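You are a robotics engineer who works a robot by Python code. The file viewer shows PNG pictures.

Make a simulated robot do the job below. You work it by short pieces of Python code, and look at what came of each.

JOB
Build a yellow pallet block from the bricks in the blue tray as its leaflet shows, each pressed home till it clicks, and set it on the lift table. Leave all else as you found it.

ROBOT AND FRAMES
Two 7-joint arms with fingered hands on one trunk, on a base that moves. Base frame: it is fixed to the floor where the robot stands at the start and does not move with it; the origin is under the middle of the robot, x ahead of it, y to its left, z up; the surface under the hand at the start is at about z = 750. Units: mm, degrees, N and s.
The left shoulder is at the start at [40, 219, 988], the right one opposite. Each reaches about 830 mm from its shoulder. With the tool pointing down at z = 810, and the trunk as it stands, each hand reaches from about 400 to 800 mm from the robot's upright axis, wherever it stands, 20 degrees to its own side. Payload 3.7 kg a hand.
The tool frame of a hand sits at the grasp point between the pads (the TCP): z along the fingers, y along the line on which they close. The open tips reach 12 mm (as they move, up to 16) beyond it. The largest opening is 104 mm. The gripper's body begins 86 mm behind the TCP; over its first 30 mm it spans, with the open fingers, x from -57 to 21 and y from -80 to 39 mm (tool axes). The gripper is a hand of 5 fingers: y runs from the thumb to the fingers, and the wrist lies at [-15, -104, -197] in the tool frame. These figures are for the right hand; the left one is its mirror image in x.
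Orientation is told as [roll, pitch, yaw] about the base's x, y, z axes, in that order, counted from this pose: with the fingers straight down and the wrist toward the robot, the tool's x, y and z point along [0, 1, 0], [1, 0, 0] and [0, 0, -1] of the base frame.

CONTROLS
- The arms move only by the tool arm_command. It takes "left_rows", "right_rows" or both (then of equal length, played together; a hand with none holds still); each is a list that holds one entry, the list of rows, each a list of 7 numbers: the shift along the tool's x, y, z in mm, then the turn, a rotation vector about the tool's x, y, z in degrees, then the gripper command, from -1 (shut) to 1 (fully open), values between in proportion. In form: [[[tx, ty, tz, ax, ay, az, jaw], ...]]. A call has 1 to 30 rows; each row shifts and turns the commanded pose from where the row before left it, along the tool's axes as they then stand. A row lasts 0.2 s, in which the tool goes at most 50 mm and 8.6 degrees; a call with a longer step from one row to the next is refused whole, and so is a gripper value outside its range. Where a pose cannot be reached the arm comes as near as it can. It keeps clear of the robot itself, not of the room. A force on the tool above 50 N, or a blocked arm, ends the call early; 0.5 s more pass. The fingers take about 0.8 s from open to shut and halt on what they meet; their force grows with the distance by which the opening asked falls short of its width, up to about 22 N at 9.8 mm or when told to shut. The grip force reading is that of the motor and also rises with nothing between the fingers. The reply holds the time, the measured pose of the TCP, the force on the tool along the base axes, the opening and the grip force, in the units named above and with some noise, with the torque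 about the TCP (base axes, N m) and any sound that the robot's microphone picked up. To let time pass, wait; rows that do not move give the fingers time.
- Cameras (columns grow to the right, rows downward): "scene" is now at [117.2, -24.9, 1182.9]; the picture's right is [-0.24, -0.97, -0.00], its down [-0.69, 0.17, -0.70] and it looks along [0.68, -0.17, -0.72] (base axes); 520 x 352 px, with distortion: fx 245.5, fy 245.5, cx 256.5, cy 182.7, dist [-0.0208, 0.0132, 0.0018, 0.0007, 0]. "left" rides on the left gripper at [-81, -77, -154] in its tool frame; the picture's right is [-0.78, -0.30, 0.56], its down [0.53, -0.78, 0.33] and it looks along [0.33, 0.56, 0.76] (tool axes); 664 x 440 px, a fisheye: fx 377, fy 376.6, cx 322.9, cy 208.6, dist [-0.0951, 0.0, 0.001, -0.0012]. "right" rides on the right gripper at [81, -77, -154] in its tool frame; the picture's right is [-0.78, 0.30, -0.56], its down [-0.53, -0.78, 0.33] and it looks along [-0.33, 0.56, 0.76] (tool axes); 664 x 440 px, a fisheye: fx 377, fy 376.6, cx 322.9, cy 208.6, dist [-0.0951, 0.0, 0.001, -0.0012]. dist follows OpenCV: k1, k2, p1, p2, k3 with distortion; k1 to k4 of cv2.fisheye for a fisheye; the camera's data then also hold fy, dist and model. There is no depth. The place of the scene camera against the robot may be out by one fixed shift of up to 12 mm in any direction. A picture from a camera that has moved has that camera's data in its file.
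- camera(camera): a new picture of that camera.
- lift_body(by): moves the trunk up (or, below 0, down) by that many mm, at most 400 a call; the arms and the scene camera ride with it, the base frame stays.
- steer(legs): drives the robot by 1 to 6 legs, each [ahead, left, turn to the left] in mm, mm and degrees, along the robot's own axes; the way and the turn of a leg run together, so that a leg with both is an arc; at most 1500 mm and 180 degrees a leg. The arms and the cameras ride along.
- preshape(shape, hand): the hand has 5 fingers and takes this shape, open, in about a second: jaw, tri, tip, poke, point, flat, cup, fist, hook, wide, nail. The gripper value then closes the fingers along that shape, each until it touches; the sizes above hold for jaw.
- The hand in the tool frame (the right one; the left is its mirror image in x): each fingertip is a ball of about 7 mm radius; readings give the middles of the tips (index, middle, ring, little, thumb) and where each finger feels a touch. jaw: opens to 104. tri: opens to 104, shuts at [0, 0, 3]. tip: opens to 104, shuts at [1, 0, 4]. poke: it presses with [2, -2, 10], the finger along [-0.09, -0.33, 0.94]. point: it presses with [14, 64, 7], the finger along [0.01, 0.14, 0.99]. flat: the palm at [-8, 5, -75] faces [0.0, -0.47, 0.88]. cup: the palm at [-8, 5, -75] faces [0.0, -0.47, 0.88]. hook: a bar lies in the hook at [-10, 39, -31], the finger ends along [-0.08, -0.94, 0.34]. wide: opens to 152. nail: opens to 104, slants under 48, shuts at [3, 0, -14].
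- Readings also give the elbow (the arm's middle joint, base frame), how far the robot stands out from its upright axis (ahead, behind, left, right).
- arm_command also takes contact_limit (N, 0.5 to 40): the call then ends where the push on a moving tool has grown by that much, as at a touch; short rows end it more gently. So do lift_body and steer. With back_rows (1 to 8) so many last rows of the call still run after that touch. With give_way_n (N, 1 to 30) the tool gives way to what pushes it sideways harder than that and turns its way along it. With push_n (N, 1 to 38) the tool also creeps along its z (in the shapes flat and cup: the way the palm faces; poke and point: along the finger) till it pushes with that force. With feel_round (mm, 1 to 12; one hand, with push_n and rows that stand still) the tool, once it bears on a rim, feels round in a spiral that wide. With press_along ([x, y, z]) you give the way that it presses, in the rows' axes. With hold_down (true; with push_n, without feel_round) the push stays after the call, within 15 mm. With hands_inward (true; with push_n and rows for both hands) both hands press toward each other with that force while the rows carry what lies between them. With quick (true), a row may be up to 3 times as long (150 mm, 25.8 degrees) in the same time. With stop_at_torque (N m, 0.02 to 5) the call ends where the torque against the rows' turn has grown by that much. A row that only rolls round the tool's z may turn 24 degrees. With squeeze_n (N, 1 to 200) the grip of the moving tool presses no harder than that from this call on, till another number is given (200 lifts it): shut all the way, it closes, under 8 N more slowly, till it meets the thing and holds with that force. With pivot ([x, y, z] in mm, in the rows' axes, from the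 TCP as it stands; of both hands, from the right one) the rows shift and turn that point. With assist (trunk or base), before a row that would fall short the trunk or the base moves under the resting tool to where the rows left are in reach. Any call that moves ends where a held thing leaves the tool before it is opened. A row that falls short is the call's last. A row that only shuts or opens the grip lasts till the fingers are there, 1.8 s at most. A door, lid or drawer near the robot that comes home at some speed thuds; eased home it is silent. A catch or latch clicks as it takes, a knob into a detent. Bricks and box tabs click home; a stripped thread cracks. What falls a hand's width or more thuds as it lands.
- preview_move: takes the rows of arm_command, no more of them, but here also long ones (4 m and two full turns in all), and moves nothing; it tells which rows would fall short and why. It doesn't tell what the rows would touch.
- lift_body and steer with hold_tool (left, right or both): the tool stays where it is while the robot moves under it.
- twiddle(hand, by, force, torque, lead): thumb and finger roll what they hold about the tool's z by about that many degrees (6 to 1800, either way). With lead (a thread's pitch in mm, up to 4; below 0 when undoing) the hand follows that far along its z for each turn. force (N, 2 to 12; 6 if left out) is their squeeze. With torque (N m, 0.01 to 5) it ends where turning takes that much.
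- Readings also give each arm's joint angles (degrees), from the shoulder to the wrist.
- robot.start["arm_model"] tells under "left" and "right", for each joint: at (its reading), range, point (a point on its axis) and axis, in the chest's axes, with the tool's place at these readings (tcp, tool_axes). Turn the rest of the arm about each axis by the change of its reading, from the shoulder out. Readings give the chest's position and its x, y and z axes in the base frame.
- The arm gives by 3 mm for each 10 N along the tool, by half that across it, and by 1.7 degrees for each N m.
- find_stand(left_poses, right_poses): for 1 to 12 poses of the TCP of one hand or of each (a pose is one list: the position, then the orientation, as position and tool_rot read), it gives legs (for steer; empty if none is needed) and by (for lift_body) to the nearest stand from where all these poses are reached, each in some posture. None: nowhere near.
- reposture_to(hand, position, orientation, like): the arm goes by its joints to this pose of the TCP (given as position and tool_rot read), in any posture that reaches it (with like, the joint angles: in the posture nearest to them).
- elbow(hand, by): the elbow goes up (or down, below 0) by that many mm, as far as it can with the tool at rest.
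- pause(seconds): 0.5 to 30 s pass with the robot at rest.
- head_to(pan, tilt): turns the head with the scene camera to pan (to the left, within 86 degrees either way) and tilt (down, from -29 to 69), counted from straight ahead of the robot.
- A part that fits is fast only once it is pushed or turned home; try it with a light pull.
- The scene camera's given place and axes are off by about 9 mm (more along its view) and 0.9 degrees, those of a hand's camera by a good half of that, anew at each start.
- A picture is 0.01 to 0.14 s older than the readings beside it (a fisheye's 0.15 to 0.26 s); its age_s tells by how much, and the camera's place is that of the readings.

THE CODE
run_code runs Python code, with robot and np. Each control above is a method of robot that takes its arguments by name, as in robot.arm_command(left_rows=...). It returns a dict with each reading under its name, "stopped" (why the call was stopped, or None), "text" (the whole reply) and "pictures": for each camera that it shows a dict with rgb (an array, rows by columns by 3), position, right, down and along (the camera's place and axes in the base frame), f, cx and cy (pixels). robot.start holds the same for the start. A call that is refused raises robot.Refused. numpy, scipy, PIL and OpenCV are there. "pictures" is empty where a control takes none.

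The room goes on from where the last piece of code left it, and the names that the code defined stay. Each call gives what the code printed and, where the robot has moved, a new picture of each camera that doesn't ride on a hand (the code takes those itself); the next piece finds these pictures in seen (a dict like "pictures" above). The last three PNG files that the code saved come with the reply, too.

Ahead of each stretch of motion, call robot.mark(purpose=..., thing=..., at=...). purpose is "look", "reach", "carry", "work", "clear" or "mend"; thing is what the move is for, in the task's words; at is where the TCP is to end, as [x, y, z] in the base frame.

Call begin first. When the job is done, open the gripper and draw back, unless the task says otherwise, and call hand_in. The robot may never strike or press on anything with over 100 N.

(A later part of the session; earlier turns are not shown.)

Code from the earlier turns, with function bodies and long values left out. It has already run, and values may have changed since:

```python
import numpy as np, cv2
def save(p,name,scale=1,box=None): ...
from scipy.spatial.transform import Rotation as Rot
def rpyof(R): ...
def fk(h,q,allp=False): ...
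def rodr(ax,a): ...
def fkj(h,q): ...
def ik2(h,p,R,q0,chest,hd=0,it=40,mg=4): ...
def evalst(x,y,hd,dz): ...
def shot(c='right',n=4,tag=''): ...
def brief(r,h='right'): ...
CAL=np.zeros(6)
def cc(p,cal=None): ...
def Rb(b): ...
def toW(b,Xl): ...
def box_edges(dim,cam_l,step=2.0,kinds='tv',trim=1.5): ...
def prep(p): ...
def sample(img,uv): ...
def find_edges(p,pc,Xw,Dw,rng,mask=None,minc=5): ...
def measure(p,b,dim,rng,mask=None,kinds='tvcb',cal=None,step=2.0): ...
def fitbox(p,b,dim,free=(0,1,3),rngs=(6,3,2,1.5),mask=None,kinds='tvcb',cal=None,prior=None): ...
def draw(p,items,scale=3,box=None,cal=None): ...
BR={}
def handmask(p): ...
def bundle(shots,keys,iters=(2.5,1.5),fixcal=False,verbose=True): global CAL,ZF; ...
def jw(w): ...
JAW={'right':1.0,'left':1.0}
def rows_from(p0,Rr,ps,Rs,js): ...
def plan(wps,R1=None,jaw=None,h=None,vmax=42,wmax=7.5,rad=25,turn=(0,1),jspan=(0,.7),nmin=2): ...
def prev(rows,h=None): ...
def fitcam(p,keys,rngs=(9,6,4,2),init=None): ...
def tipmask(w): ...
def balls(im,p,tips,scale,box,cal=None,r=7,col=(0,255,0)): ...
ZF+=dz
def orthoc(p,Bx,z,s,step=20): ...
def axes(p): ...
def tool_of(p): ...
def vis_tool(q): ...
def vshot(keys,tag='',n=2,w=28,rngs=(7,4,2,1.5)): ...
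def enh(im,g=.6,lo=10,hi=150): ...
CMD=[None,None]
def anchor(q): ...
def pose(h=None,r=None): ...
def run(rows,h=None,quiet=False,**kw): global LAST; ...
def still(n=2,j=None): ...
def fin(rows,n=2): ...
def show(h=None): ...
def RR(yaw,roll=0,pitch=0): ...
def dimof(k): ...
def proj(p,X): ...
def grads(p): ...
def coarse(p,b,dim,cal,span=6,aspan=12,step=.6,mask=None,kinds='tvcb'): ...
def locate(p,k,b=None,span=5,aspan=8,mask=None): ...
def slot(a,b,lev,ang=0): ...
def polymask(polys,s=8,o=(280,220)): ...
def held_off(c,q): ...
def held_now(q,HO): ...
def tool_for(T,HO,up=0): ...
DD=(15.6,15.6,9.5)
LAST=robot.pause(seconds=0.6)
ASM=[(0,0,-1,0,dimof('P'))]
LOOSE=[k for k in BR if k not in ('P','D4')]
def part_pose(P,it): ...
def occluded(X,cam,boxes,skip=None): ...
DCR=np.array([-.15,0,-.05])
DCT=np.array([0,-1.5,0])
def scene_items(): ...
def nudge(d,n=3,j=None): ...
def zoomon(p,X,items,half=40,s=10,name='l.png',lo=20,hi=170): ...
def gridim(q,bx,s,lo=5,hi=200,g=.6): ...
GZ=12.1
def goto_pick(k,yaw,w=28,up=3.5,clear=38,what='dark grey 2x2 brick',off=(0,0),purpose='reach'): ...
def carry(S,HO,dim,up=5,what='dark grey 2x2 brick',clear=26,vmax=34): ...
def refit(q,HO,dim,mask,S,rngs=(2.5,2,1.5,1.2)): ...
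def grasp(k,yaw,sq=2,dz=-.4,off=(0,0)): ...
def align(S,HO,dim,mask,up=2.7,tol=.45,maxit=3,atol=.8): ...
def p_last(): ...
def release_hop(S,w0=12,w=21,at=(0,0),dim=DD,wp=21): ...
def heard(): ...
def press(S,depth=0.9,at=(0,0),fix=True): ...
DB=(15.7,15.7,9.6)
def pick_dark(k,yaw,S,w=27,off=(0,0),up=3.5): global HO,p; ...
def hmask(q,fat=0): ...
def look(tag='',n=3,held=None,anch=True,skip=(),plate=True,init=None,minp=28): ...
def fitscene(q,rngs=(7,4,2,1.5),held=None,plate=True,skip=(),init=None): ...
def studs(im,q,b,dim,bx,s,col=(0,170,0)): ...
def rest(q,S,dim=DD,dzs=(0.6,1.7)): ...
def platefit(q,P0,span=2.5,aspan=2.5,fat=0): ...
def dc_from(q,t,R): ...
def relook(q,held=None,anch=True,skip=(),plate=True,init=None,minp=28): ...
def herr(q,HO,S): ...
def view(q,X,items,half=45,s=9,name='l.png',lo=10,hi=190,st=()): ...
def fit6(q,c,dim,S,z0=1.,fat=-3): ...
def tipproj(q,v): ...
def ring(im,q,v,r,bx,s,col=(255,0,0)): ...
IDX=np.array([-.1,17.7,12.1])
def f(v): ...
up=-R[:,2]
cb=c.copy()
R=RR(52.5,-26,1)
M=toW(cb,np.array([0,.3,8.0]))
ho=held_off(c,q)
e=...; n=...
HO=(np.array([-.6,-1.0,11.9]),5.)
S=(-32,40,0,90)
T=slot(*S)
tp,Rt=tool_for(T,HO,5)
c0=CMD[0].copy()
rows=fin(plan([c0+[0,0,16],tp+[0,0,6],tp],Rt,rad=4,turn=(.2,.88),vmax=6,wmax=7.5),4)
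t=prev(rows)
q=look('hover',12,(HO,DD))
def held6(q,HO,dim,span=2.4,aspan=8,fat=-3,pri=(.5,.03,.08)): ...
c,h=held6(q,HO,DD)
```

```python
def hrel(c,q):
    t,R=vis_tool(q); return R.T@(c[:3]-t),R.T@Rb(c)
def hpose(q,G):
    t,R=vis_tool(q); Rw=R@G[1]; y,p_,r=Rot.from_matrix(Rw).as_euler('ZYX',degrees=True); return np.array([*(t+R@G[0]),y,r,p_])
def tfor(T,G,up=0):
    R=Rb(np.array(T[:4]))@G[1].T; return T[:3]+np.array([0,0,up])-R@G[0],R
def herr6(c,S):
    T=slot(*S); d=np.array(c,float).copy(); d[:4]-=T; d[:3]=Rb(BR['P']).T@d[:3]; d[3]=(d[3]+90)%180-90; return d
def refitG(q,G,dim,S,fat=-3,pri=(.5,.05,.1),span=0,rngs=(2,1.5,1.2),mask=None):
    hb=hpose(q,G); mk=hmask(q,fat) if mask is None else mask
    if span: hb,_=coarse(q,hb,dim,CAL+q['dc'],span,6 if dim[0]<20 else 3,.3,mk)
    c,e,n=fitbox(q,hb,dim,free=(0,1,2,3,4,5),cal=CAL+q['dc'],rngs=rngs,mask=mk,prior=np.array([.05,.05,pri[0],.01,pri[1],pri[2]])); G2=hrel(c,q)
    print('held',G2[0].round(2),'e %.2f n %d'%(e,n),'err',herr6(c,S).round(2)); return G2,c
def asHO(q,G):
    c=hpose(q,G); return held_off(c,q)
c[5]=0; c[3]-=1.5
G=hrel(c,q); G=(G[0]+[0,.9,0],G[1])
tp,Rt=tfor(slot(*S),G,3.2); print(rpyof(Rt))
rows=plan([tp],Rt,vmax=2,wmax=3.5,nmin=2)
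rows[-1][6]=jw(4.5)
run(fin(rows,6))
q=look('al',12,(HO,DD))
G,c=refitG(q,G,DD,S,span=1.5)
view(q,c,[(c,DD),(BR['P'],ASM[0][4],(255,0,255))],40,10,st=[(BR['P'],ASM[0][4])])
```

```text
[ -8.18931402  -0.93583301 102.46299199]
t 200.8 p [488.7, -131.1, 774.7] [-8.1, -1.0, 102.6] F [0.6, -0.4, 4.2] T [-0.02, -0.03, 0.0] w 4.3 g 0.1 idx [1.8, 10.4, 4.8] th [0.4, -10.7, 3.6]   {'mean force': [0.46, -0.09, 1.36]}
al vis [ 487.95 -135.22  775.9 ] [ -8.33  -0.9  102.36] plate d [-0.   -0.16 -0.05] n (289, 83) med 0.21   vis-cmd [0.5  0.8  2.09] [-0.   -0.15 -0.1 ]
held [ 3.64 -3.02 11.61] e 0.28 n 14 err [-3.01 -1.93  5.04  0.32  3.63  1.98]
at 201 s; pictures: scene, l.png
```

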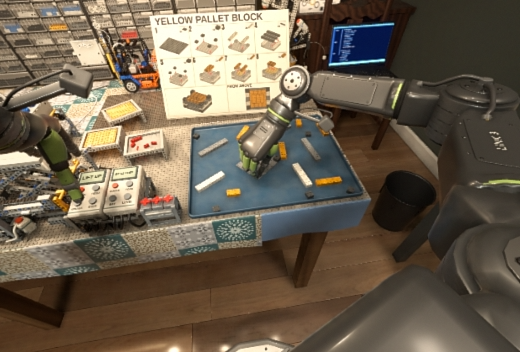

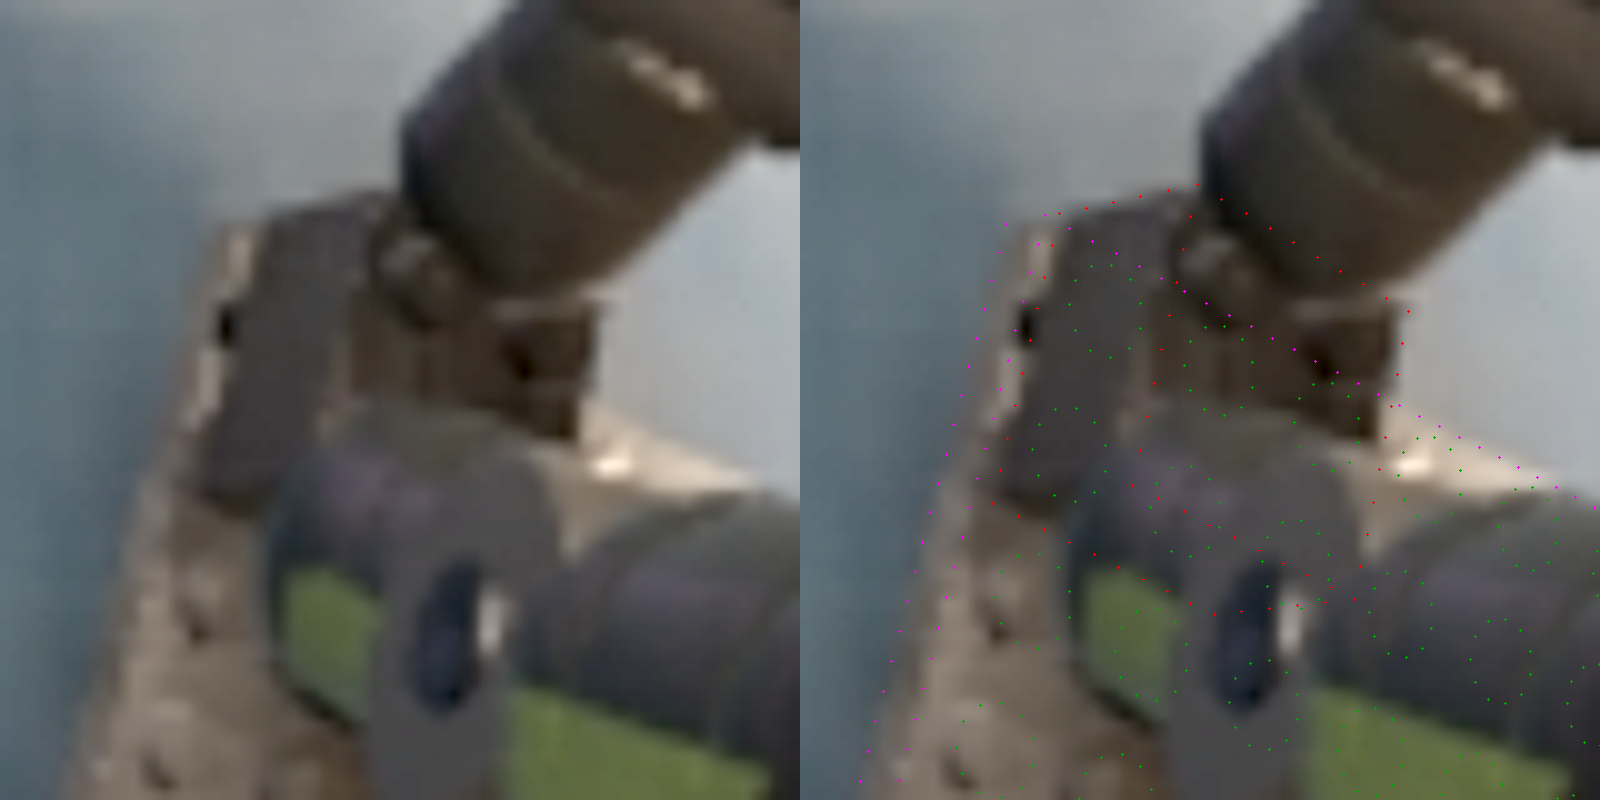

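```python
T=slot(*S); mk=hmask(q,-4)
for dz in (.5,1.1,1.7):
    c0_,s=coarse(q,T+[0,0,dz,0],DD,CAL+q['dc'],2.4,8,.3,mk)
    c,e,n=fitbox(q,c0_,DD,cal=CAL+q['dc'],rngs=(1.5,1.2),mask=mk); print(herr6(c,S).round(2),round(e,2),n,round(s,1))
view(q,T,[(T+[0,0,1.1,0],DD),(BR['P'],ASM[0][4],(255,0,255))],36,11)
t,R=vis_tool(q)
for i in (0,4): print('tip rel slot',(Rb(BR['P']).T@(t+R@(q['ft'][i]+[-.5,.6,.9])-T[:3])).round(2))
```

```text
[ 0.12 -0.13  0.5  -5.3 ] 0.25 23 4.9
[-0.35 -0.44  1.1  -5.07] 0.24 23 4.8
[-0.85 -0.76  1.7  -5.08] 0.24 24 4.7
tip rel slot [-0.13 11.76 11.45]
tip rel slot [-1.08 -9.37 12.51]
at 201 s; pictures: l.png
```

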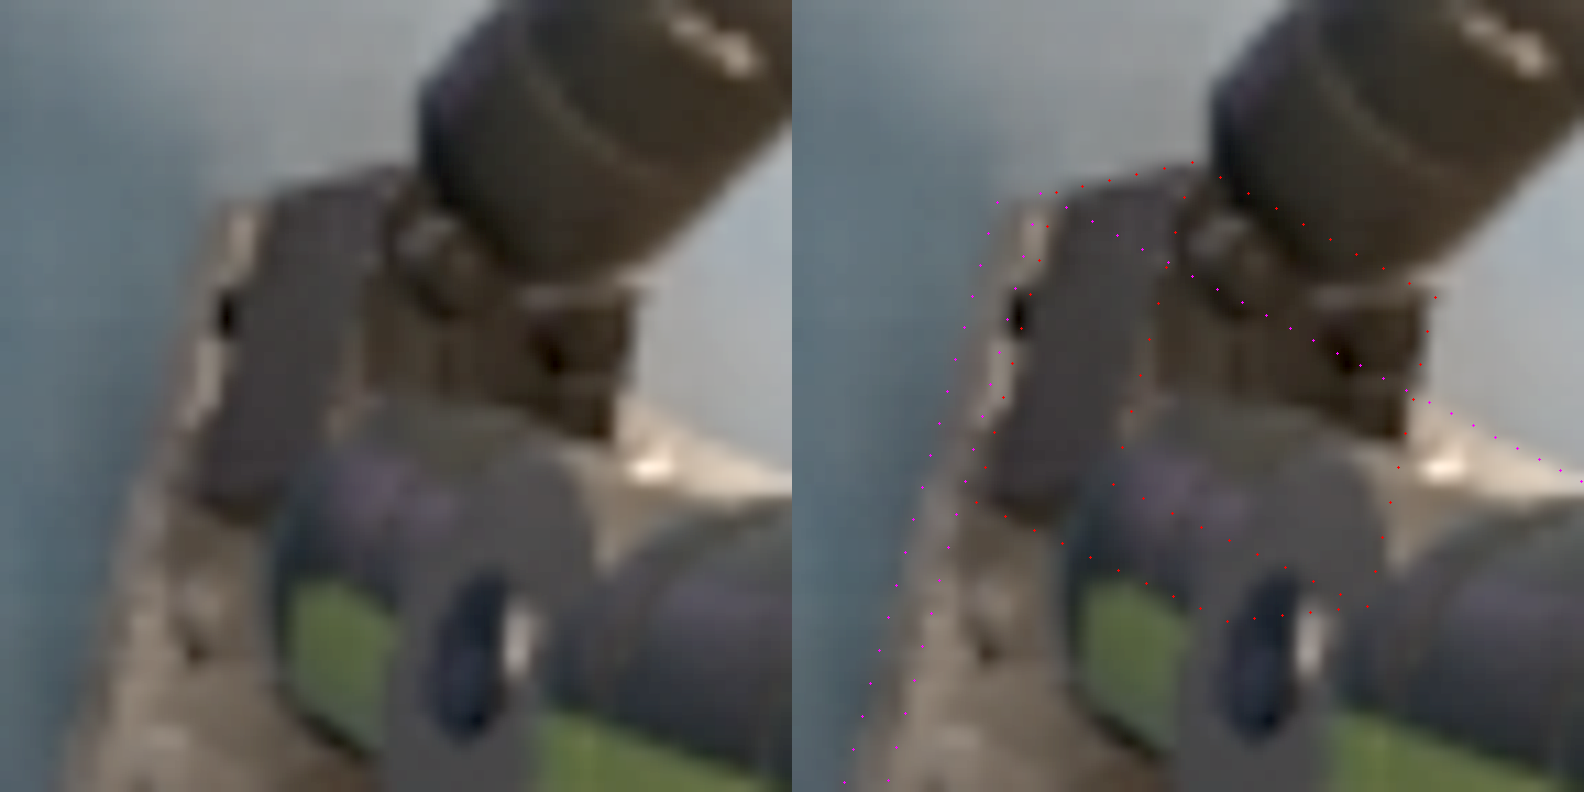

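```python
robot.mark(purpose='work',thing='dark grey 2x2 brick',at=[488,-135,775])
C0=T[:3]+[0,0,10]; Rz=rodr((0,0,1),np.radians(4.5))
tp=C0+Rz@(CMD[0]-C0)+Rb(BR['P'])@[.4,0,-.8]
run(fin(plan([tp],Rz@CMD[1],vmax=1,wmax=2.5,nmin=2),4))
q=look('al',12,anch=False); T=slot(*S); mk=hmask(q,-4)
for dz in (.5,1.1):
    c0_,s=coarse(q,T+[0,0,dz,0],DD,CAL+q['dc'],2.4,8,.3,mk)
    c,e,n=fitbox(q,c0_,DD,cal=CAL+q['dc'],rngs=(1.5,1.2),mask=mk); print(herr6(c,S).round(2),round(e,2),n,round(s,1))
view(q,T,[(T+[0,0,1.1,0],DD),(BR['P'],ASM[0][4],(255,0,255))],36,11)
```

```text
t 202.0 p [487.7, -133.7, 773.2] [-8.1, -1.3, 106.7] F [0.3, 0.2, 2.0] T [-0.05, 0.02, 0.02] w 4.2 g 0.1 idx [0.9, 11.5, 4.9] th [0.3, -12.0, 3.0]   {'mean force': [0.49, 0.18, 2.8], 'touch': [None, None, None, None, [0.0, -8.6, 5.7]]}
al vis [ 487.27 -136.18  774.53] [ -8.35  -0.97 106.56] plate d [0.03 0.15 0.03] n (309, 96) med 0.20 
[ 0.05 -1.5   0.5   3.01] 0.59 19 5.0
[-0.4  -0.35  1.1  -0.09] 0.28 21 5.0
at 202 s; pictures: scene, l.png
```

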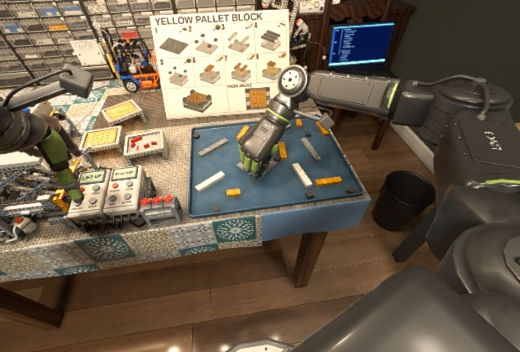

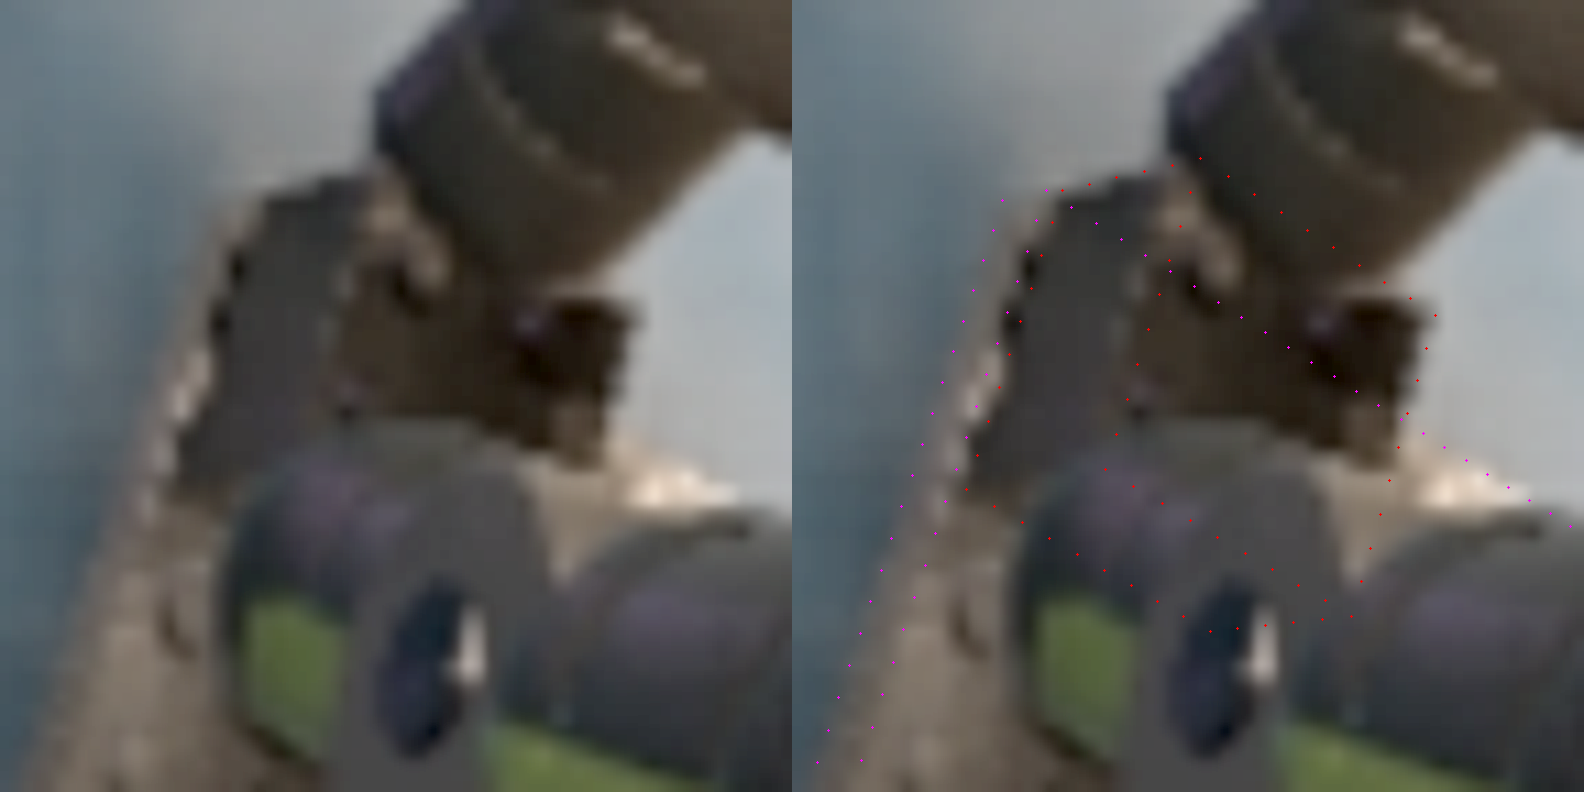

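```python
CMD[0]=CMD[0]-np.array([.5,.8,2.09])
def hop(S,at=(0,0),Rt=None,pre=None,wp=21,gap=3.,ztop=None):
    T=slot(*S); Rt=CMD[1] if Rt is None else Rt
    X=toW(T,np.array([at[0],at[1],9.6+1.7+gap])); tp=X-Rt@IDX
    sv=[CMD[0].copy(),CMD[1].copy()]; rows=[]
    for up,w in pre or []:
        rows.append(nudge([0,0,up],0,jw(w))[0]); CMD[0]=CMD[0]+[0,0,up]; JAW['right']=jw(w)
    c0=CMD[0].copy(); zt=ztop or tp[2]+3
    rows+=plan([[c0[0],c0[1],zt],[tp[0],tp[1],zt],tp],Rt,jaw=jw(wp),vmax=11,rad=3.5,jspan=(.35,.8),turn=(.3,.9))
    CMD[0],CMD[1]=sv
    run(fin(rows,4)); return look('hop',12)
def idxerr(q,X):
    t,R=vis_tool(q); return Rb(BR['P']).T@(t+R@IDX-X)
robot.mark(purpose='work',thing='dark grey 2x2 brick',at=[494,-152,767])
q=hop(S,Rt=RR(106.5),pre=[(2.6,8),(.6,14),(2,20)])
c=fit6(q,slot(*S),DD,S,.7)
print('index vs top centre',idxerr(q,toW(c,np.array([0,0,9.5]))).round(2))
view(q,c,[(c,DD),(BR['P'],ASM[0][4],(255,0,255))],36,11)
```

```text
t 204.5 p [492.9, -148.3, 784.2] [0.3, -0.2, 106.5] F [-0.4, 0.4, -1.1] T [-0.02, -0.03, 0.02] w 22.6 g 0.0 idx [-0.4, 16.8, 4.6] th [-0.4, -18.2, 1.6]   {'mean force': [0.22, -0.22, 0.13]}
hop vis [ 493.02 -151.95  785.8 ] [  0.05  -0.06 106.49] plate d [-0.03 -0.05  0.03] n (334, 162) med 0.15   vis-cmd [-0.87  0.54  0.6 ] [ 0.04  0.07 -0.01]
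fit6 [0.2  0.15 1.2  0.14] [-7.6 -2.9] 0.19 41
index vs top centre [0.47 1.17 4.32]
at 205 s; pictures: scene, l.png
```

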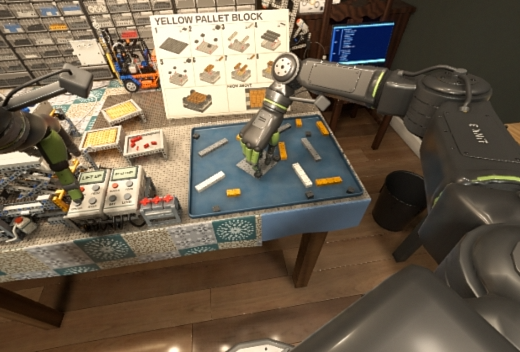

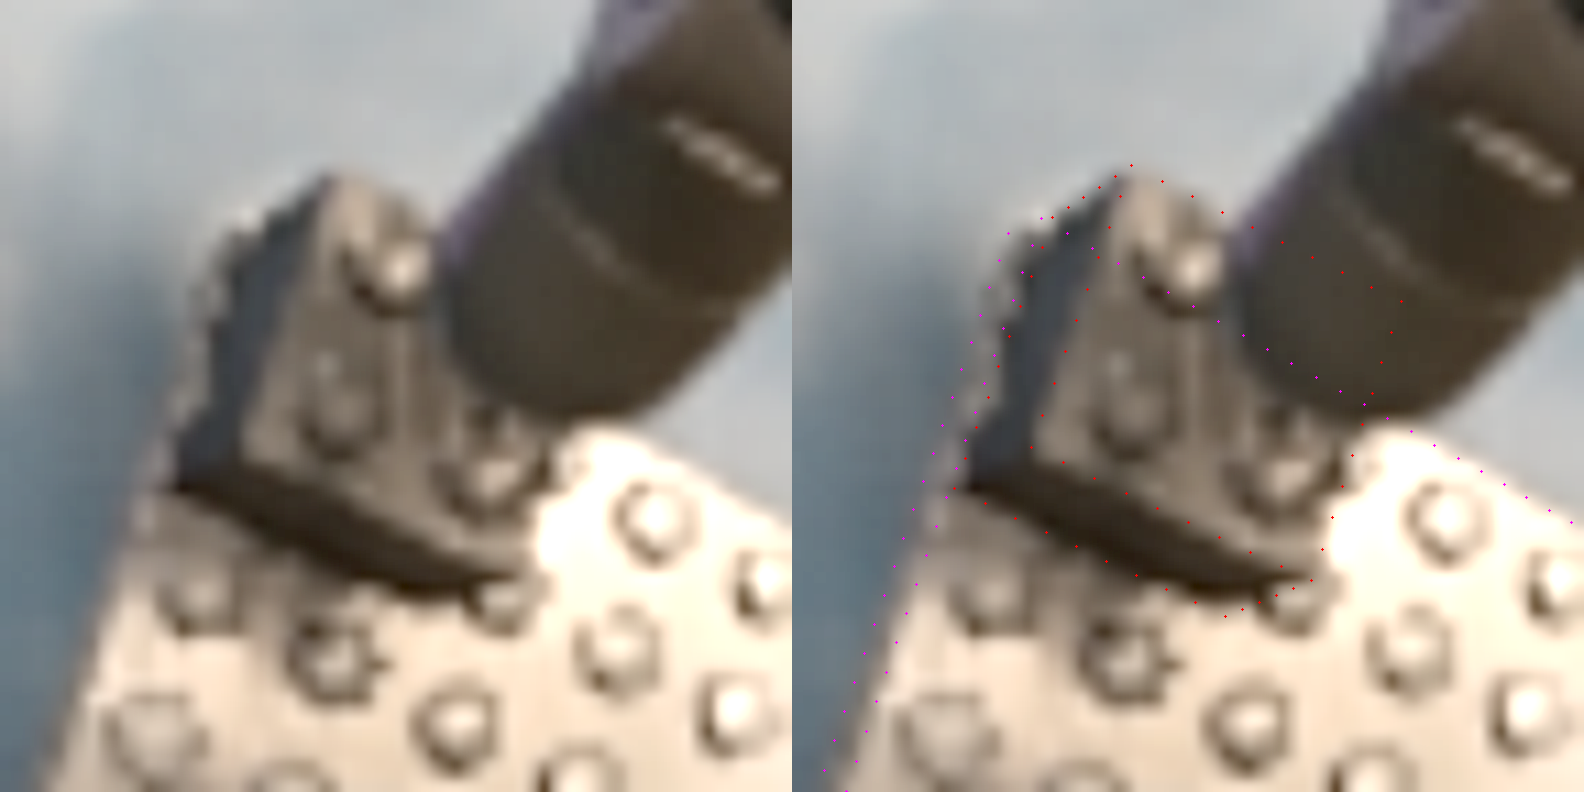

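```python
T=slot(*S); e_=idxerr(q,toW(T,np.array([0,0,9.6]))); print(e_.round(2)); Rp=Rb(BR['P'])
run([nudge(Rp@[-e_[0]+.2,-e_[1],-2.2],0)[0]]+still(3),quiet=True)
q=look('pre',8); e_=idxerr(q,toW(slot(*S),np.array([0,0,9.6]))); print(e_.round(2))
def press2(S,at=(0,0),depth=-1.1,d=(0,0)):
    X=toW(slot(*S),np.array([at[0],at[1],9.6]))
    tot=CMD[0][2]-(X[2]+depth); fr=np.array([.17,.2,.2,.16,.12,.09,.06])
    rows=[nudge([*(np.array(d)*(i==0)),-tot*f],0)[0] for i,f in enumerate(fr)]+still(2)
    run(rows); return bool(heard())
if np.hypot(*e_[:2])<.8:
    ok=press2(S); print(ok)
    q=look('pressed',8,anch=False); c=fit6(q,slot(*S),DD,S,0)
    view(q,c,[(c,DD),(BR['P'],ASM[0][4],(255,0,255))],36,11)
```

```text
[-0.6   0.85  5.32]
pre vis [ 494.75 -153.08  783.7 ] [  0.04  -0.03 106.48] plate d [-0.01  0.03  0.  ] n (341, 167) med 0.16   vis-cmd [ 0.71 -0.57  0.1 ] [-0.03 -0.02 -0.  ]
[ 0.71 -0.8   3.21]
at 205 s; pictures: scene
```

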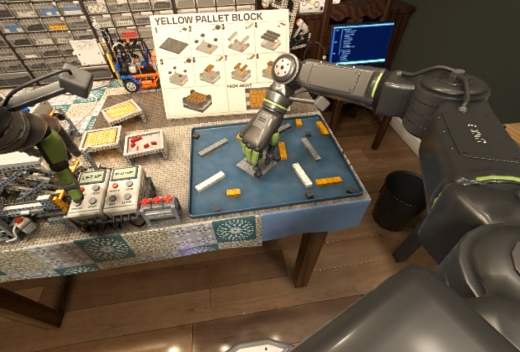

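```python
ok=press2(S,d=(Rp@[-.4,.55,0])[:2]); print(ok)
q=look('pressed',8,anch=False); c=fit6(q,slot(*S),DD,S,0)
view(q,c,[(c,DD),(BR['P'],ASM[0][4],(255,0,255))],36,11)
```

```text
t 207.7 p [494.9, -147.7, 773.7] [0.0, -1.0, 106.5] F [-1.9, -0.2, 16.3] T [0.22, 0.15, 0.03] w 18.7 g 0.0 idx [0.6, 13.6, 2.8] th [0.4, -17.6, 2.6]  ['heard: click'] {'mean force': [-1.76, -0.05, 14.63], 'touch': [[3.9, 15.5, 8.0], None, None, None, None]}
True
pressed vis [ 495.37 -150.81  775.52] [ -0.19  -0.63 106.48] plate d [-4.13 -1.34 -0.01] n (306, 79) med 0.16 
fit6 [ 3.7   2.83 -6.04 -1.04] [-4.4  0.7] 0.16 19
at 208 s; pictures: scene, l.png
```

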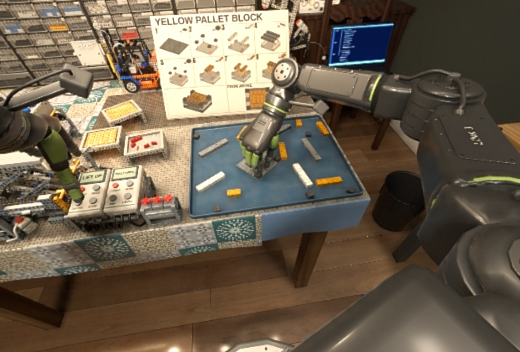

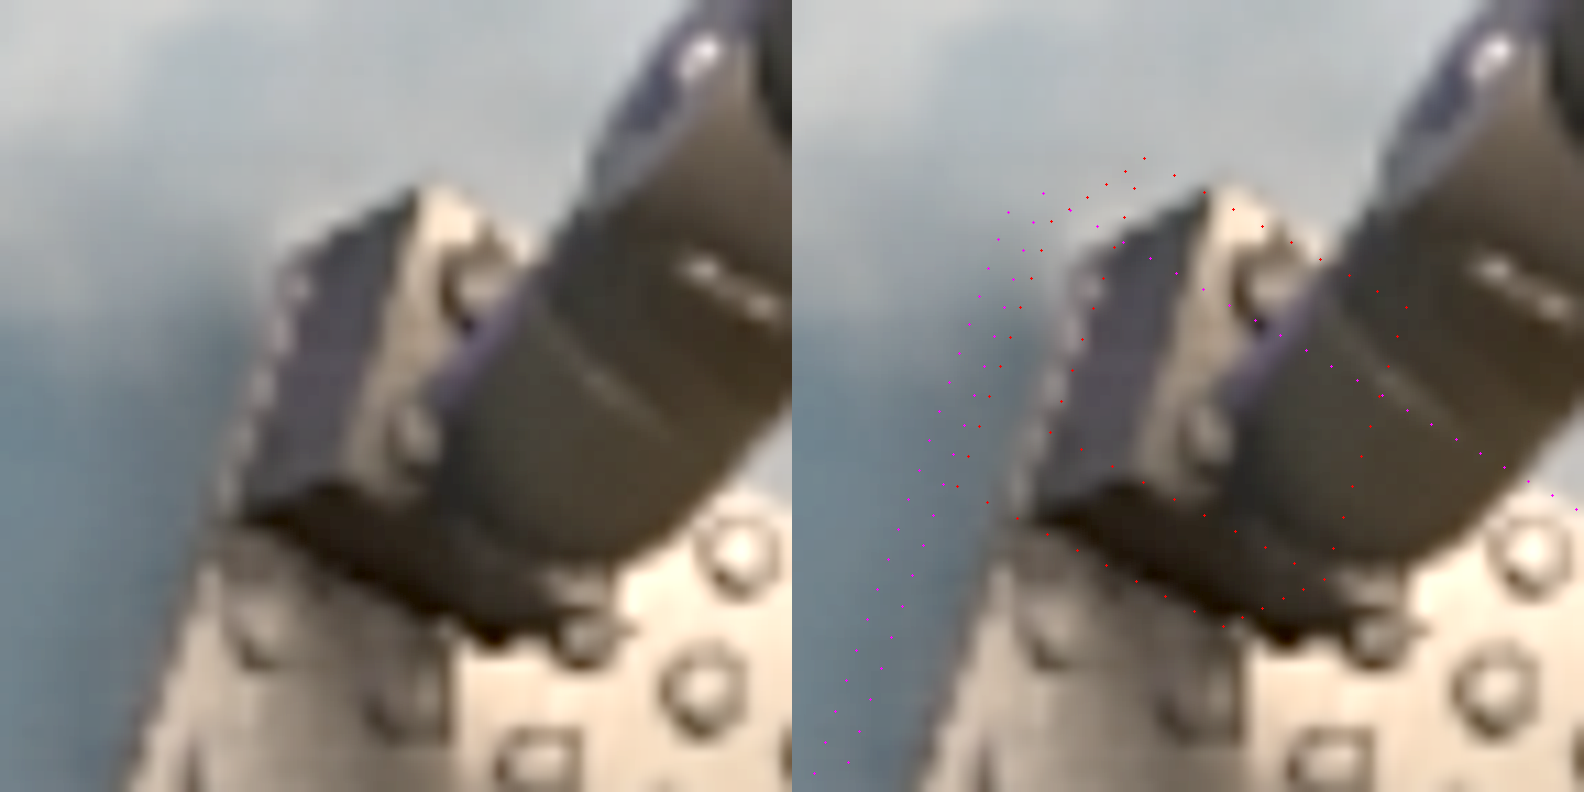

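```python
BR['P']=BR['P']+np.array([4.13,1.34,0,0]); ASM.append((-32,40,0,0,DB))
def asmcoarse(q,P0,span=4.5,aspan=3.5,extra=(),step=.5):
    gx,gy=grads(q); pc=cc(q,CAL+q['dc']); mask=hmask(q,2)
    boxes=[(part_pose(P0,it),it[4]) for it in ASM]; XX=[];DDv=[]
    for i,(b,d) in enumerate(boxes):
        R=Rb(b); Xl,Dl,K=box_edges(d,R.T@(pc['position']-b[:3]),kinds='tc' if d[2]<5 else 'tvcb',step=2.5)
        X=toW(b,Xl); uv=proj(pc,X); ok=(uv[:,0]>10)&(uv[:,0]<654)&(uv[:,1]>8)&(uv[:,1]<430)
        ok&=~mask[np.clip(uv[:,1].round().astype(int),0,439),np.clip(uv[:,0].round().astype(int),0,663)]
        ok&=~occluded(X,pc['position'],boxes+list(extra),i)
        XX.append(X[ok]); DDv.append((Dl@R.T)[ok])
    X0=np.concatenate(XX); D0=np.concatenate(DDv)
    if len(X0)<12: return P0.copy(),0
    if len(X0)>260: i=np.linspace(0,len(X0)-1,260).astype(int); X0=X0[i]; D0=D0[i]
    C=X0.mean(0); d=np.arange(-span,span+.01,step); DX,DY=[a.ravel() for a in np.meshgrid(d,d)]; D=np.c_[DX,DY,0*DX]; best=(-1e9,None)
    for a in np.arange(-aspan,aspan+.01,.7):
        Rz=rodr((0,0,1),np.radians(a)); X=(X0-C)@Rz.T+C; t=proj(pc,X+D0@Rz.T)-proj(pc,X); t/=np.linalg.norm(t,axis=1)[:,None]+1e-9
        uv=proj(pc,X[None]+D[:,None]); GX=sample(gx,uv); GY=sample(gy,uv)
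        gn=np.linalg.norm(-GX*t[None,:,1,None]+GY*t[None,:,0,None],axis=2); gt=np.linalg.norm(GX*t[None,:,0,None]+GY*t[None,:,1,None],axis=2)
        sc=np.minimum(np.clip(gn-1.5*gt,0,None),10).mean(1)*(1-.01*np.linalg.norm(D,axis=1)-.006*abs(a)); i=sc.argmax()
        if sc[i]>best[0]: best=(sc[i],np.r_[Rz@(P0[:3]-C)+C+D[i],P0[3]+a])
    return best[1],best[0]
def anchor(q,g=1.):
    t,R=vis_tool(q); rv=Rot.from_matrix(R@CMD[1].T).as_rotvec()
    print('  vis-cmd',(t-CMD[0]).round(2),np.degrees(rv).round(2))
    CMD[0]=CMD[0]+g*(t-CMD[0]); CMD[1]=Rot.from_rotvec(rv*max(g,.8)).as_matrix()@CMD[1]
def relook(q,held=None,anch=True,skip=(),plate=True,init=None,minp=24):
    res=[]; P0=BR['P'].copy()
    inits=[(np.r_[DCR,DCT],(7,4,2,1.5)),(dc_from(q,CMD[0],CMD[1]),(5,3,2,1.5))] if init is None else [(init,(4,2,1.5))]
    for i_,rg in inits:
        P=fitscene(q,rngs=rg,held=held,skip=skip,plate=plate,init=i_); res.append(((sum(q['nobs']))/(q['med']+.15),q['dc'].copy(),P.copy(),q['nobs'],q['med']))
    _,q['dc'],P,q['nobs'],q['med']=max(res,key=lambda x:x[0])
    if plate:
        ex=[] if held is None else [(held_now(q,held[0])-[0,0,1,0],tuple(np.array(held[1])+[3,3,2]))]
        Pc,sc=asmcoarse(q,P0,extra=ex)
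        if sc>0:
            BR['P']=Pc; P=fitscene(q,rngs=(2,1.5,1.3),held=held,skip=skip,plate=True,init=q['dc']); BR['P']=P0
    q['P']=P; t,R=vis_tool(q); q['vt']=t; q['vR']=R
    d=(P-BR['P'])[[0,1,3]]
    print(q['tag'],'vis',t.round(2),rpyof(R).round(2),'plate d',d.round(2),'n',q['nobs'],'med %.2f'%q['med'],end=' ')
    if q['nobs'][1]>=minp and plate: BR['P']=P
    else: print('(plate kept)',end='')
    if anch: anchor(q,.6 if anch is True else anch)
    else: print()
    return q
import time; t_=time.time(); q=relook(q,anch=False); print(time.time()-t_,BR['P'])
save(draw(q,scene_items(),2,None,CAL+q['dc']),'r.png')
```

```text
pressed vis [ 495.36 -150.8   775.5 ] [ -0.19  -0.63 106.48] plate d [-0.14  0.05  0.09] n (305, 178) med 0.15 
2.775969982147217 [ 531.6886451  -163.41936635  755.6          18.3653203 ]
at 208 s; pictures: r.png
```

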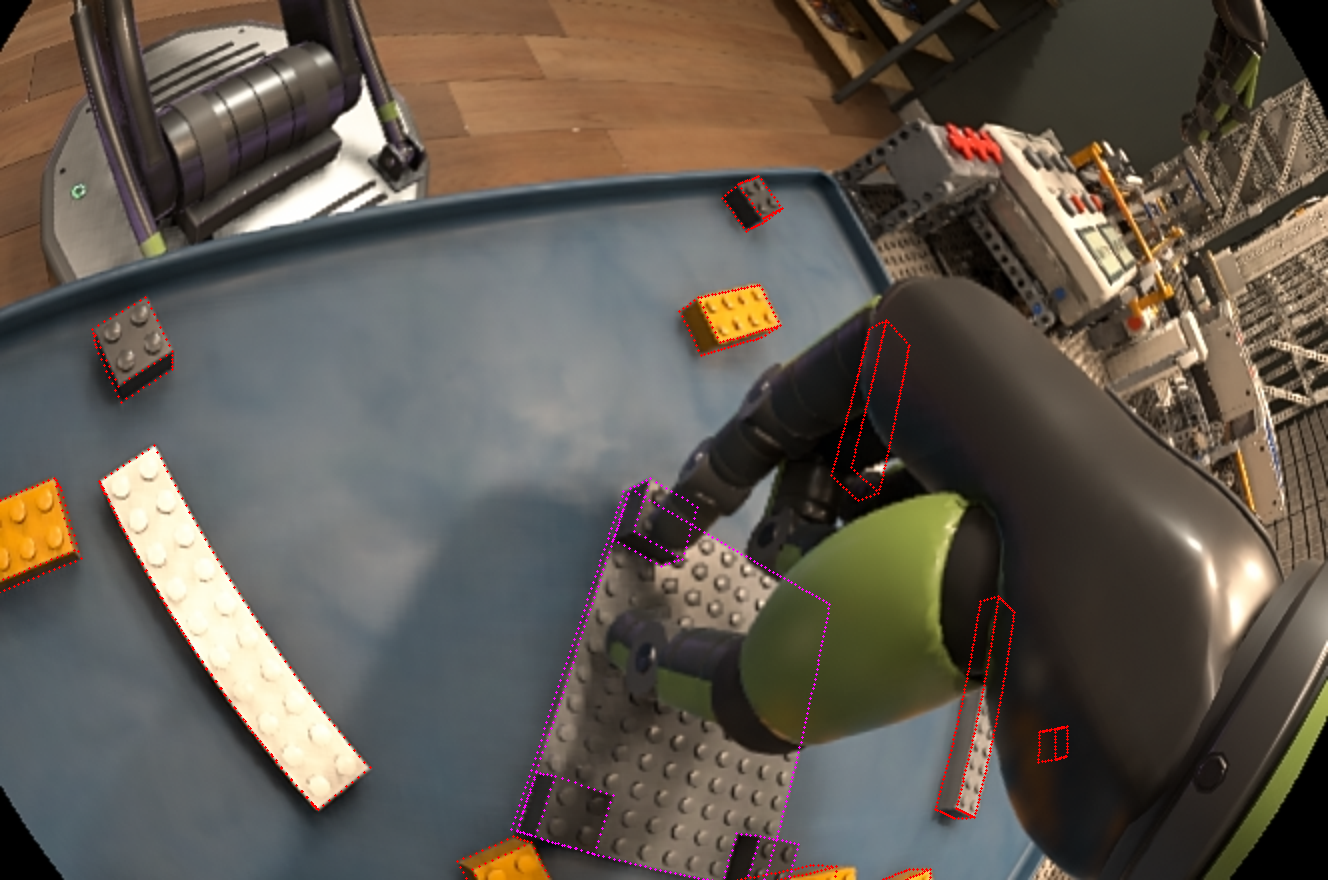

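```python
p=goto_pick('D1',80.5,w=27,off=(0,.7))
view(p,BR['D1'],[(BR['D1'],DD)],45,8)
print(held_off(BR['D1'],p))
```

```text
t 210.4 p [446.1, 4.5, 771.0] [0.4, 0.1, 80.7] F [0.7, -0.6, -0.7] T [0.03, 0.01, 0.01] w 25.7 g 0.1 idx [-0.6, 20.8, 3.6] th [0.6, -22.1, 3.5]   {'mean force': [0.94, -0.11, 0.31]}
at D1 vis [448.61   0.86 771.81] [ 0.34  0.06 80.59] plate d [0. 0. 0.] n (99, 0) med 0.15 (plate kept)  vis-cmd [1.56 0.03 0.61] [-0.    0.35  0.09]
D1 at [446.32   1.21 755.6   -8.19] moved [-0.44  0.33  1.32] score 9.9 err 0.11 n 37
(array([ 2.22394494, -0.0079712 , 16.22651373]), np.float64(-88.7802799700144))
at 210 s; pictures: scene, l.png
```

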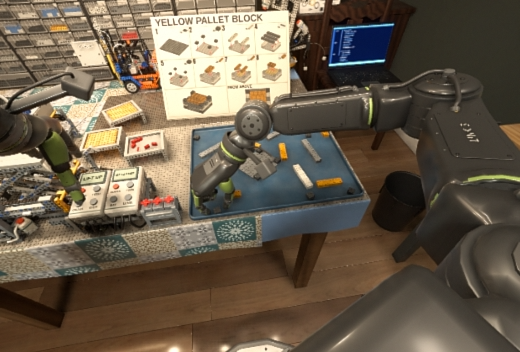

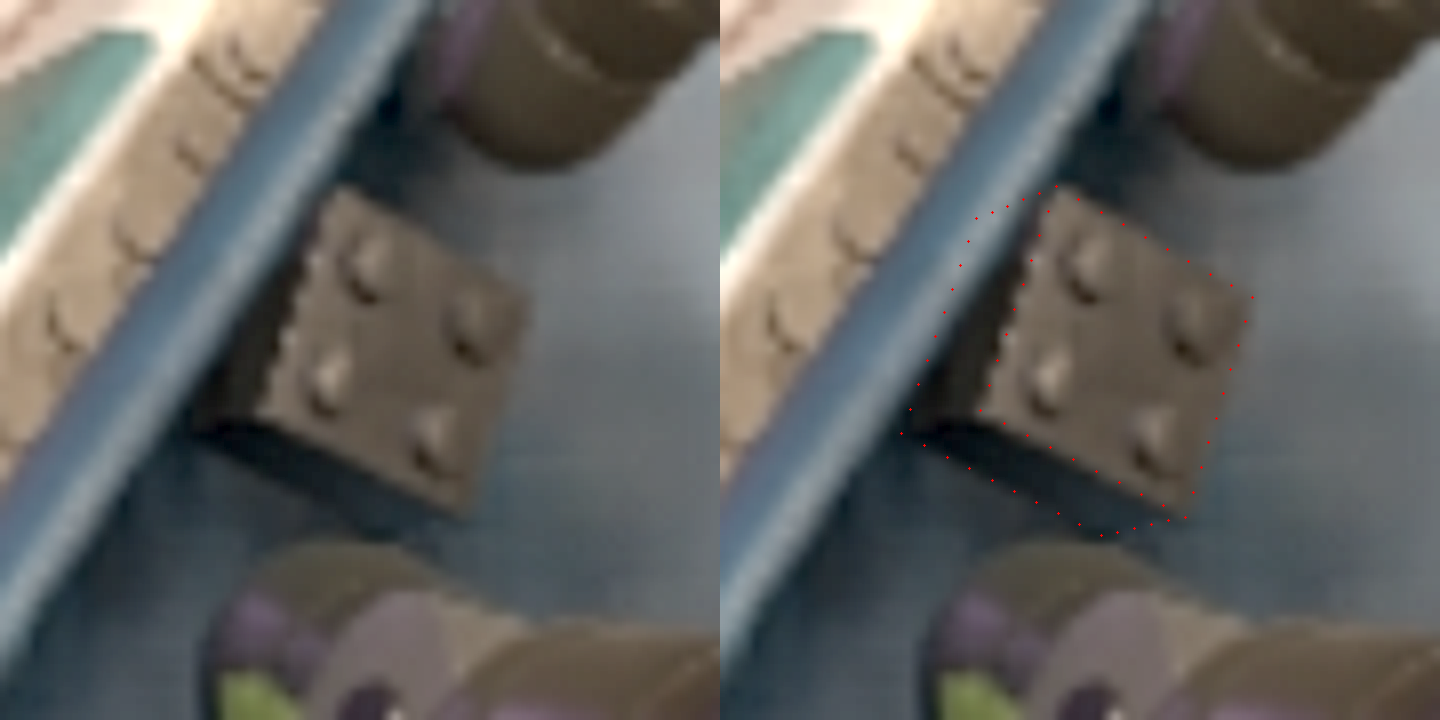

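```python
def lower(k,yaw,w=None,dz=-.4,off=(.3,0),z=None):
    b=BR[k]; R=RR(yaw); tp=np.array([b[0],b[1],ZF+GZ+dz if z is None else z])-R@np.array([off[0],off[1],0])
    c0=CMD[0].copy()
    rows=plan([[tp[0],tp[1],c0[2]-.3*(c0[2]-tp[2])],tp],R,jaw=None if w is None else jw(w),vmax=3,wmax=4,rad=1,turn=(0,.6),jspan=(0,.3))
    run(fin(rows,3),quiet=True)
def pinch(k,sq=2):
    run(still(4,-1),squeeze_n=sq)
    if k in LOOSE: LOOSE.remove(k)
lower('D1',75,w=22)
p=look('low',6,anch=False,skip=('D1',)); b=locate(p,'D1',span=2,aspan=4,mask=hmask(p,-3)); ho=held_off(b,p); print(ho,LAST['right_mean force'])
if abs(ho[0][0]-.3)<1.3 and abs(ho[0][1])<1.5 and ho[0][2]<12.3:
    pinch('D1')
    p=look('g',8,anch=False); b=b.copy(); b[3]+=90
    c,e,n=fitbox(p,b,DD,cal=CAL+p['dc'],rngs=(2.5,2,1.5,1.2),mask=hmask(p,-3)); HO=held_off(c,p); print('grip',HO[0].round(2),round(HO[1],1),round(e,2),n)
    view(p,c,[(c,DD)],40,9)
```

```text
low vis [448.17   1.36 768.51] [-0.09 -0.13 74.95] plate d [0. 0. 0.] n (87, 0) med 0.13 (plate kept)
D1 at [446.46   1.43 755.6   -8.48] moved [ 0.14  0.22 -0.29] score 7.7 err 0.14 n 36
(array([ 1.68858009, -0.40880809, 12.90767863]), np.float64(-83.42889712215107)) [0.56, 0.09, 0.92]
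at 212 s; pictures: scene
```

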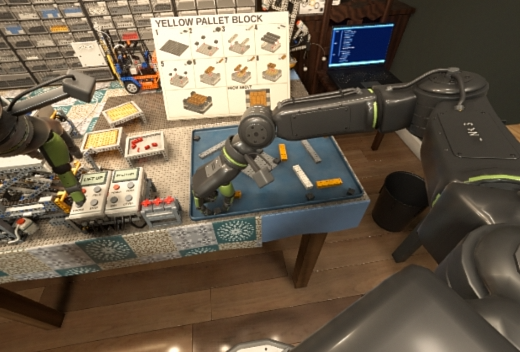

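```python
BR['D1']=b
lower('D1',69,off=(.7,0),dz=-.5)
p=look('low',6,anch=False,skip=('D1',)); b=locate(p,'D1',span=2,aspan=6,mask=hmask(p,-3)); ho=held_off(b,p); print(ho,LAST['right_mean force'])
if abs(ho[0][0]-.5)<1.3 and abs(ho[0][1])<1.5 and ho[0][2]<12.4:
    pinch('D1')
    p=look('g',8,anch=False); b=b.copy(); b[3]=75
    c_,s=coarse(p,b,DD,CAL+p['dc'],2.4,8,.3,hmask(p,-3))
    c,e,n=fitbox(p,c_,DD,cal=CAL+p['dc'],rngs=(2,1.5,1.2),mask=hmask(p,-3)); HO=held_off(c,p); print('grip',HO[0].round(2),round(HO[1],1),round(e,2),n)
    view(p,c,[(c,DD)],40,9)
else: view(p,b,[(b,DD)],60,6)
```

```text
low vis [449.18   0.38 767.97] [ 0.07 -0.11 68.88] plate d [0. 0. 0.] n (61, 0) med 0.11 (plate kept)
D1 at [446.48   1.07 755.6   -8.08] moved [ 0.02 -0.36  0.4 ] score 7.3 err 0.27 n 36
(array([ 2.75799756, -0.35256111, 12.3735594 ]), np.float64(-76.95939764373558)) [-0.44, -0.29, 0.27]
at 213 s; pictures: scene, l.png
```

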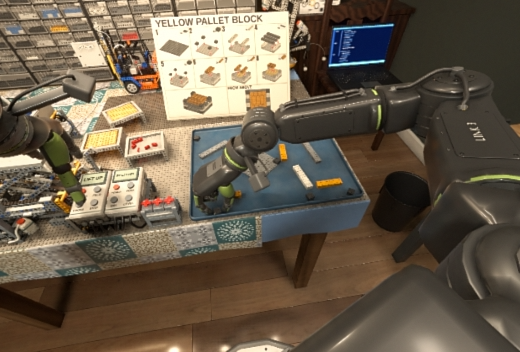

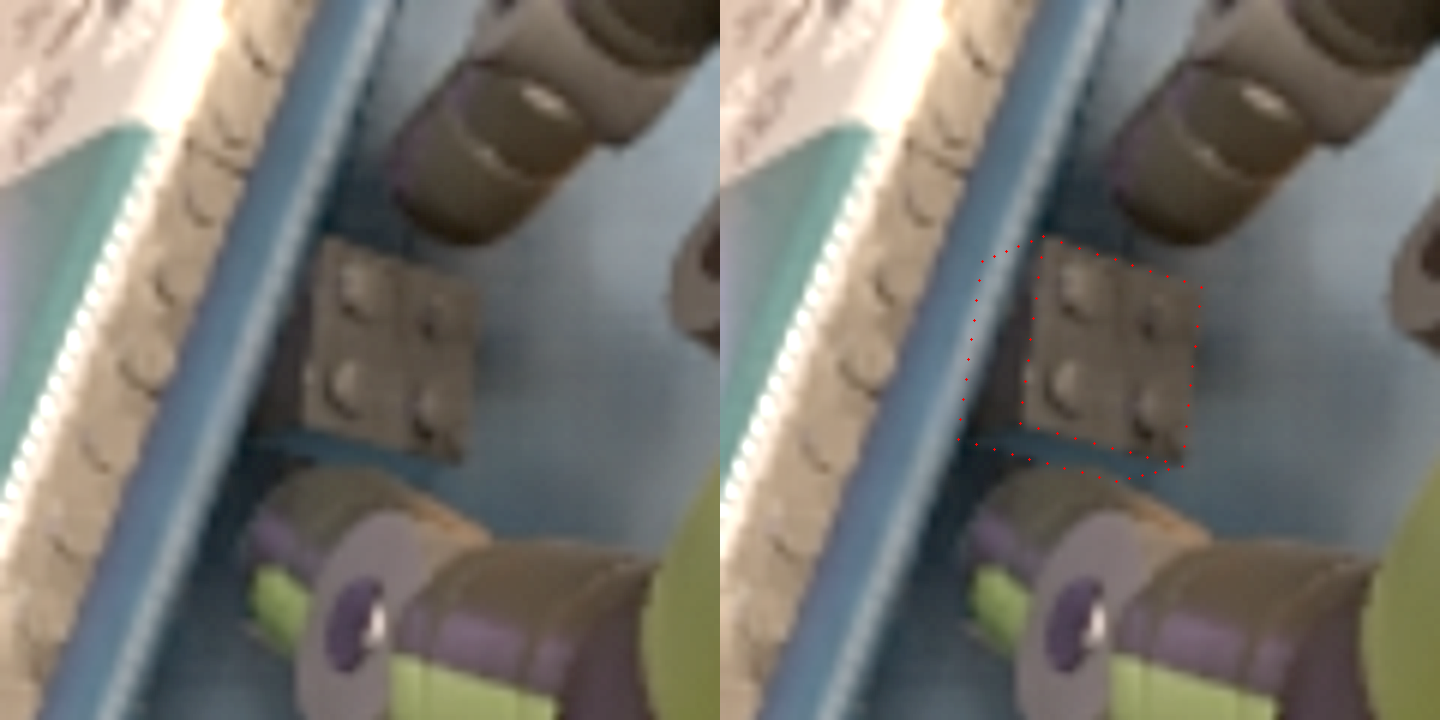

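```python
print(LAST['right_position'],LAST['right_joint angles'],CMD[0])
BR['D1']=b
run([[1.9,-.2,.4,0,0,0,JAW['right']]]+still(3),quiet=True)
p=look('low',6,anch=1.,skip=('D1',)); b=locate(p,'D1',span=2,aspan=6,mask=hmask(p,-3)); ho=held_off(b,p); print(ho,LAST['right_mean force'])
if abs(ho[0][0]-.5)<1.3 and abs(ho[0][1])<1.5 and ho[0][2]<12.4:
    pinch('D1')
    p=look('g',8,anch=False); b=b.copy(); b[3]=75
    c_,s=coarse(p,b,DD,CAL+p['dc'],2.4,8,.3,hmask(p,-3))
    c,e,n=fitbox(p,c_,DD,cal=CAL+p['dc'],rngs=(2,1.5,1.2),mask=hmask(p,-3)); HO=held_off(c,p); print('grip',HO[0].round(2),round(HO[1],1),round(e,2),n)
    view(p,c,[(c,DD)],40,9)
else: view(p,b,[(b,DD)],60,6)
```

```text
[446.8, 3.8, 766.4] [85.1, 54.8, -99.0, 113.1, 91.0, -42.7, -14.3] [447.11044783   1.17572469 767.20065656]
low vis [447.67   1.26 767.77] [ 0.05 -0.13 68.87] plate d [0. 0. 0.] n (64, 0) med 0.13 (plate kept)  vis-cmd [ 2.4  -0.41  0.97] [ 0.14  0.   -0.13]
D1 at [446.66   1.06 755.6   -8.67] moved [ 0.18 -0.   -0.59] score 7.2 err 0.21 n 33
(array([ 0.86161135, -0.57220585, 12.17311741]), np.float64(-77.53778400652108)) [0.03, -0.08, 0.2]
t 215.6 p [445.3, 4.9, 767.3] [0.2, -0.3, 69.0] F [1.7, -1.3, 3.0] T [0.01, -0.08, -0.05] w 0.2 g 2.3 idx [1.5, 8.9, 4.8] th [-1.4, -10.7, 3.8]   {'mean force': [0.72, -0.6, 1.49]}
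g vis [448.04   1.08 768.72] [ 0.03 -0.2  68.83] plate d [0. 0. 0.] n (84, 0) med 0.12 (plate kept)
grip [ 1.53  0.67 13.13] 7.7 0.31 17
at 216 s; pictures: scene, l.png
```

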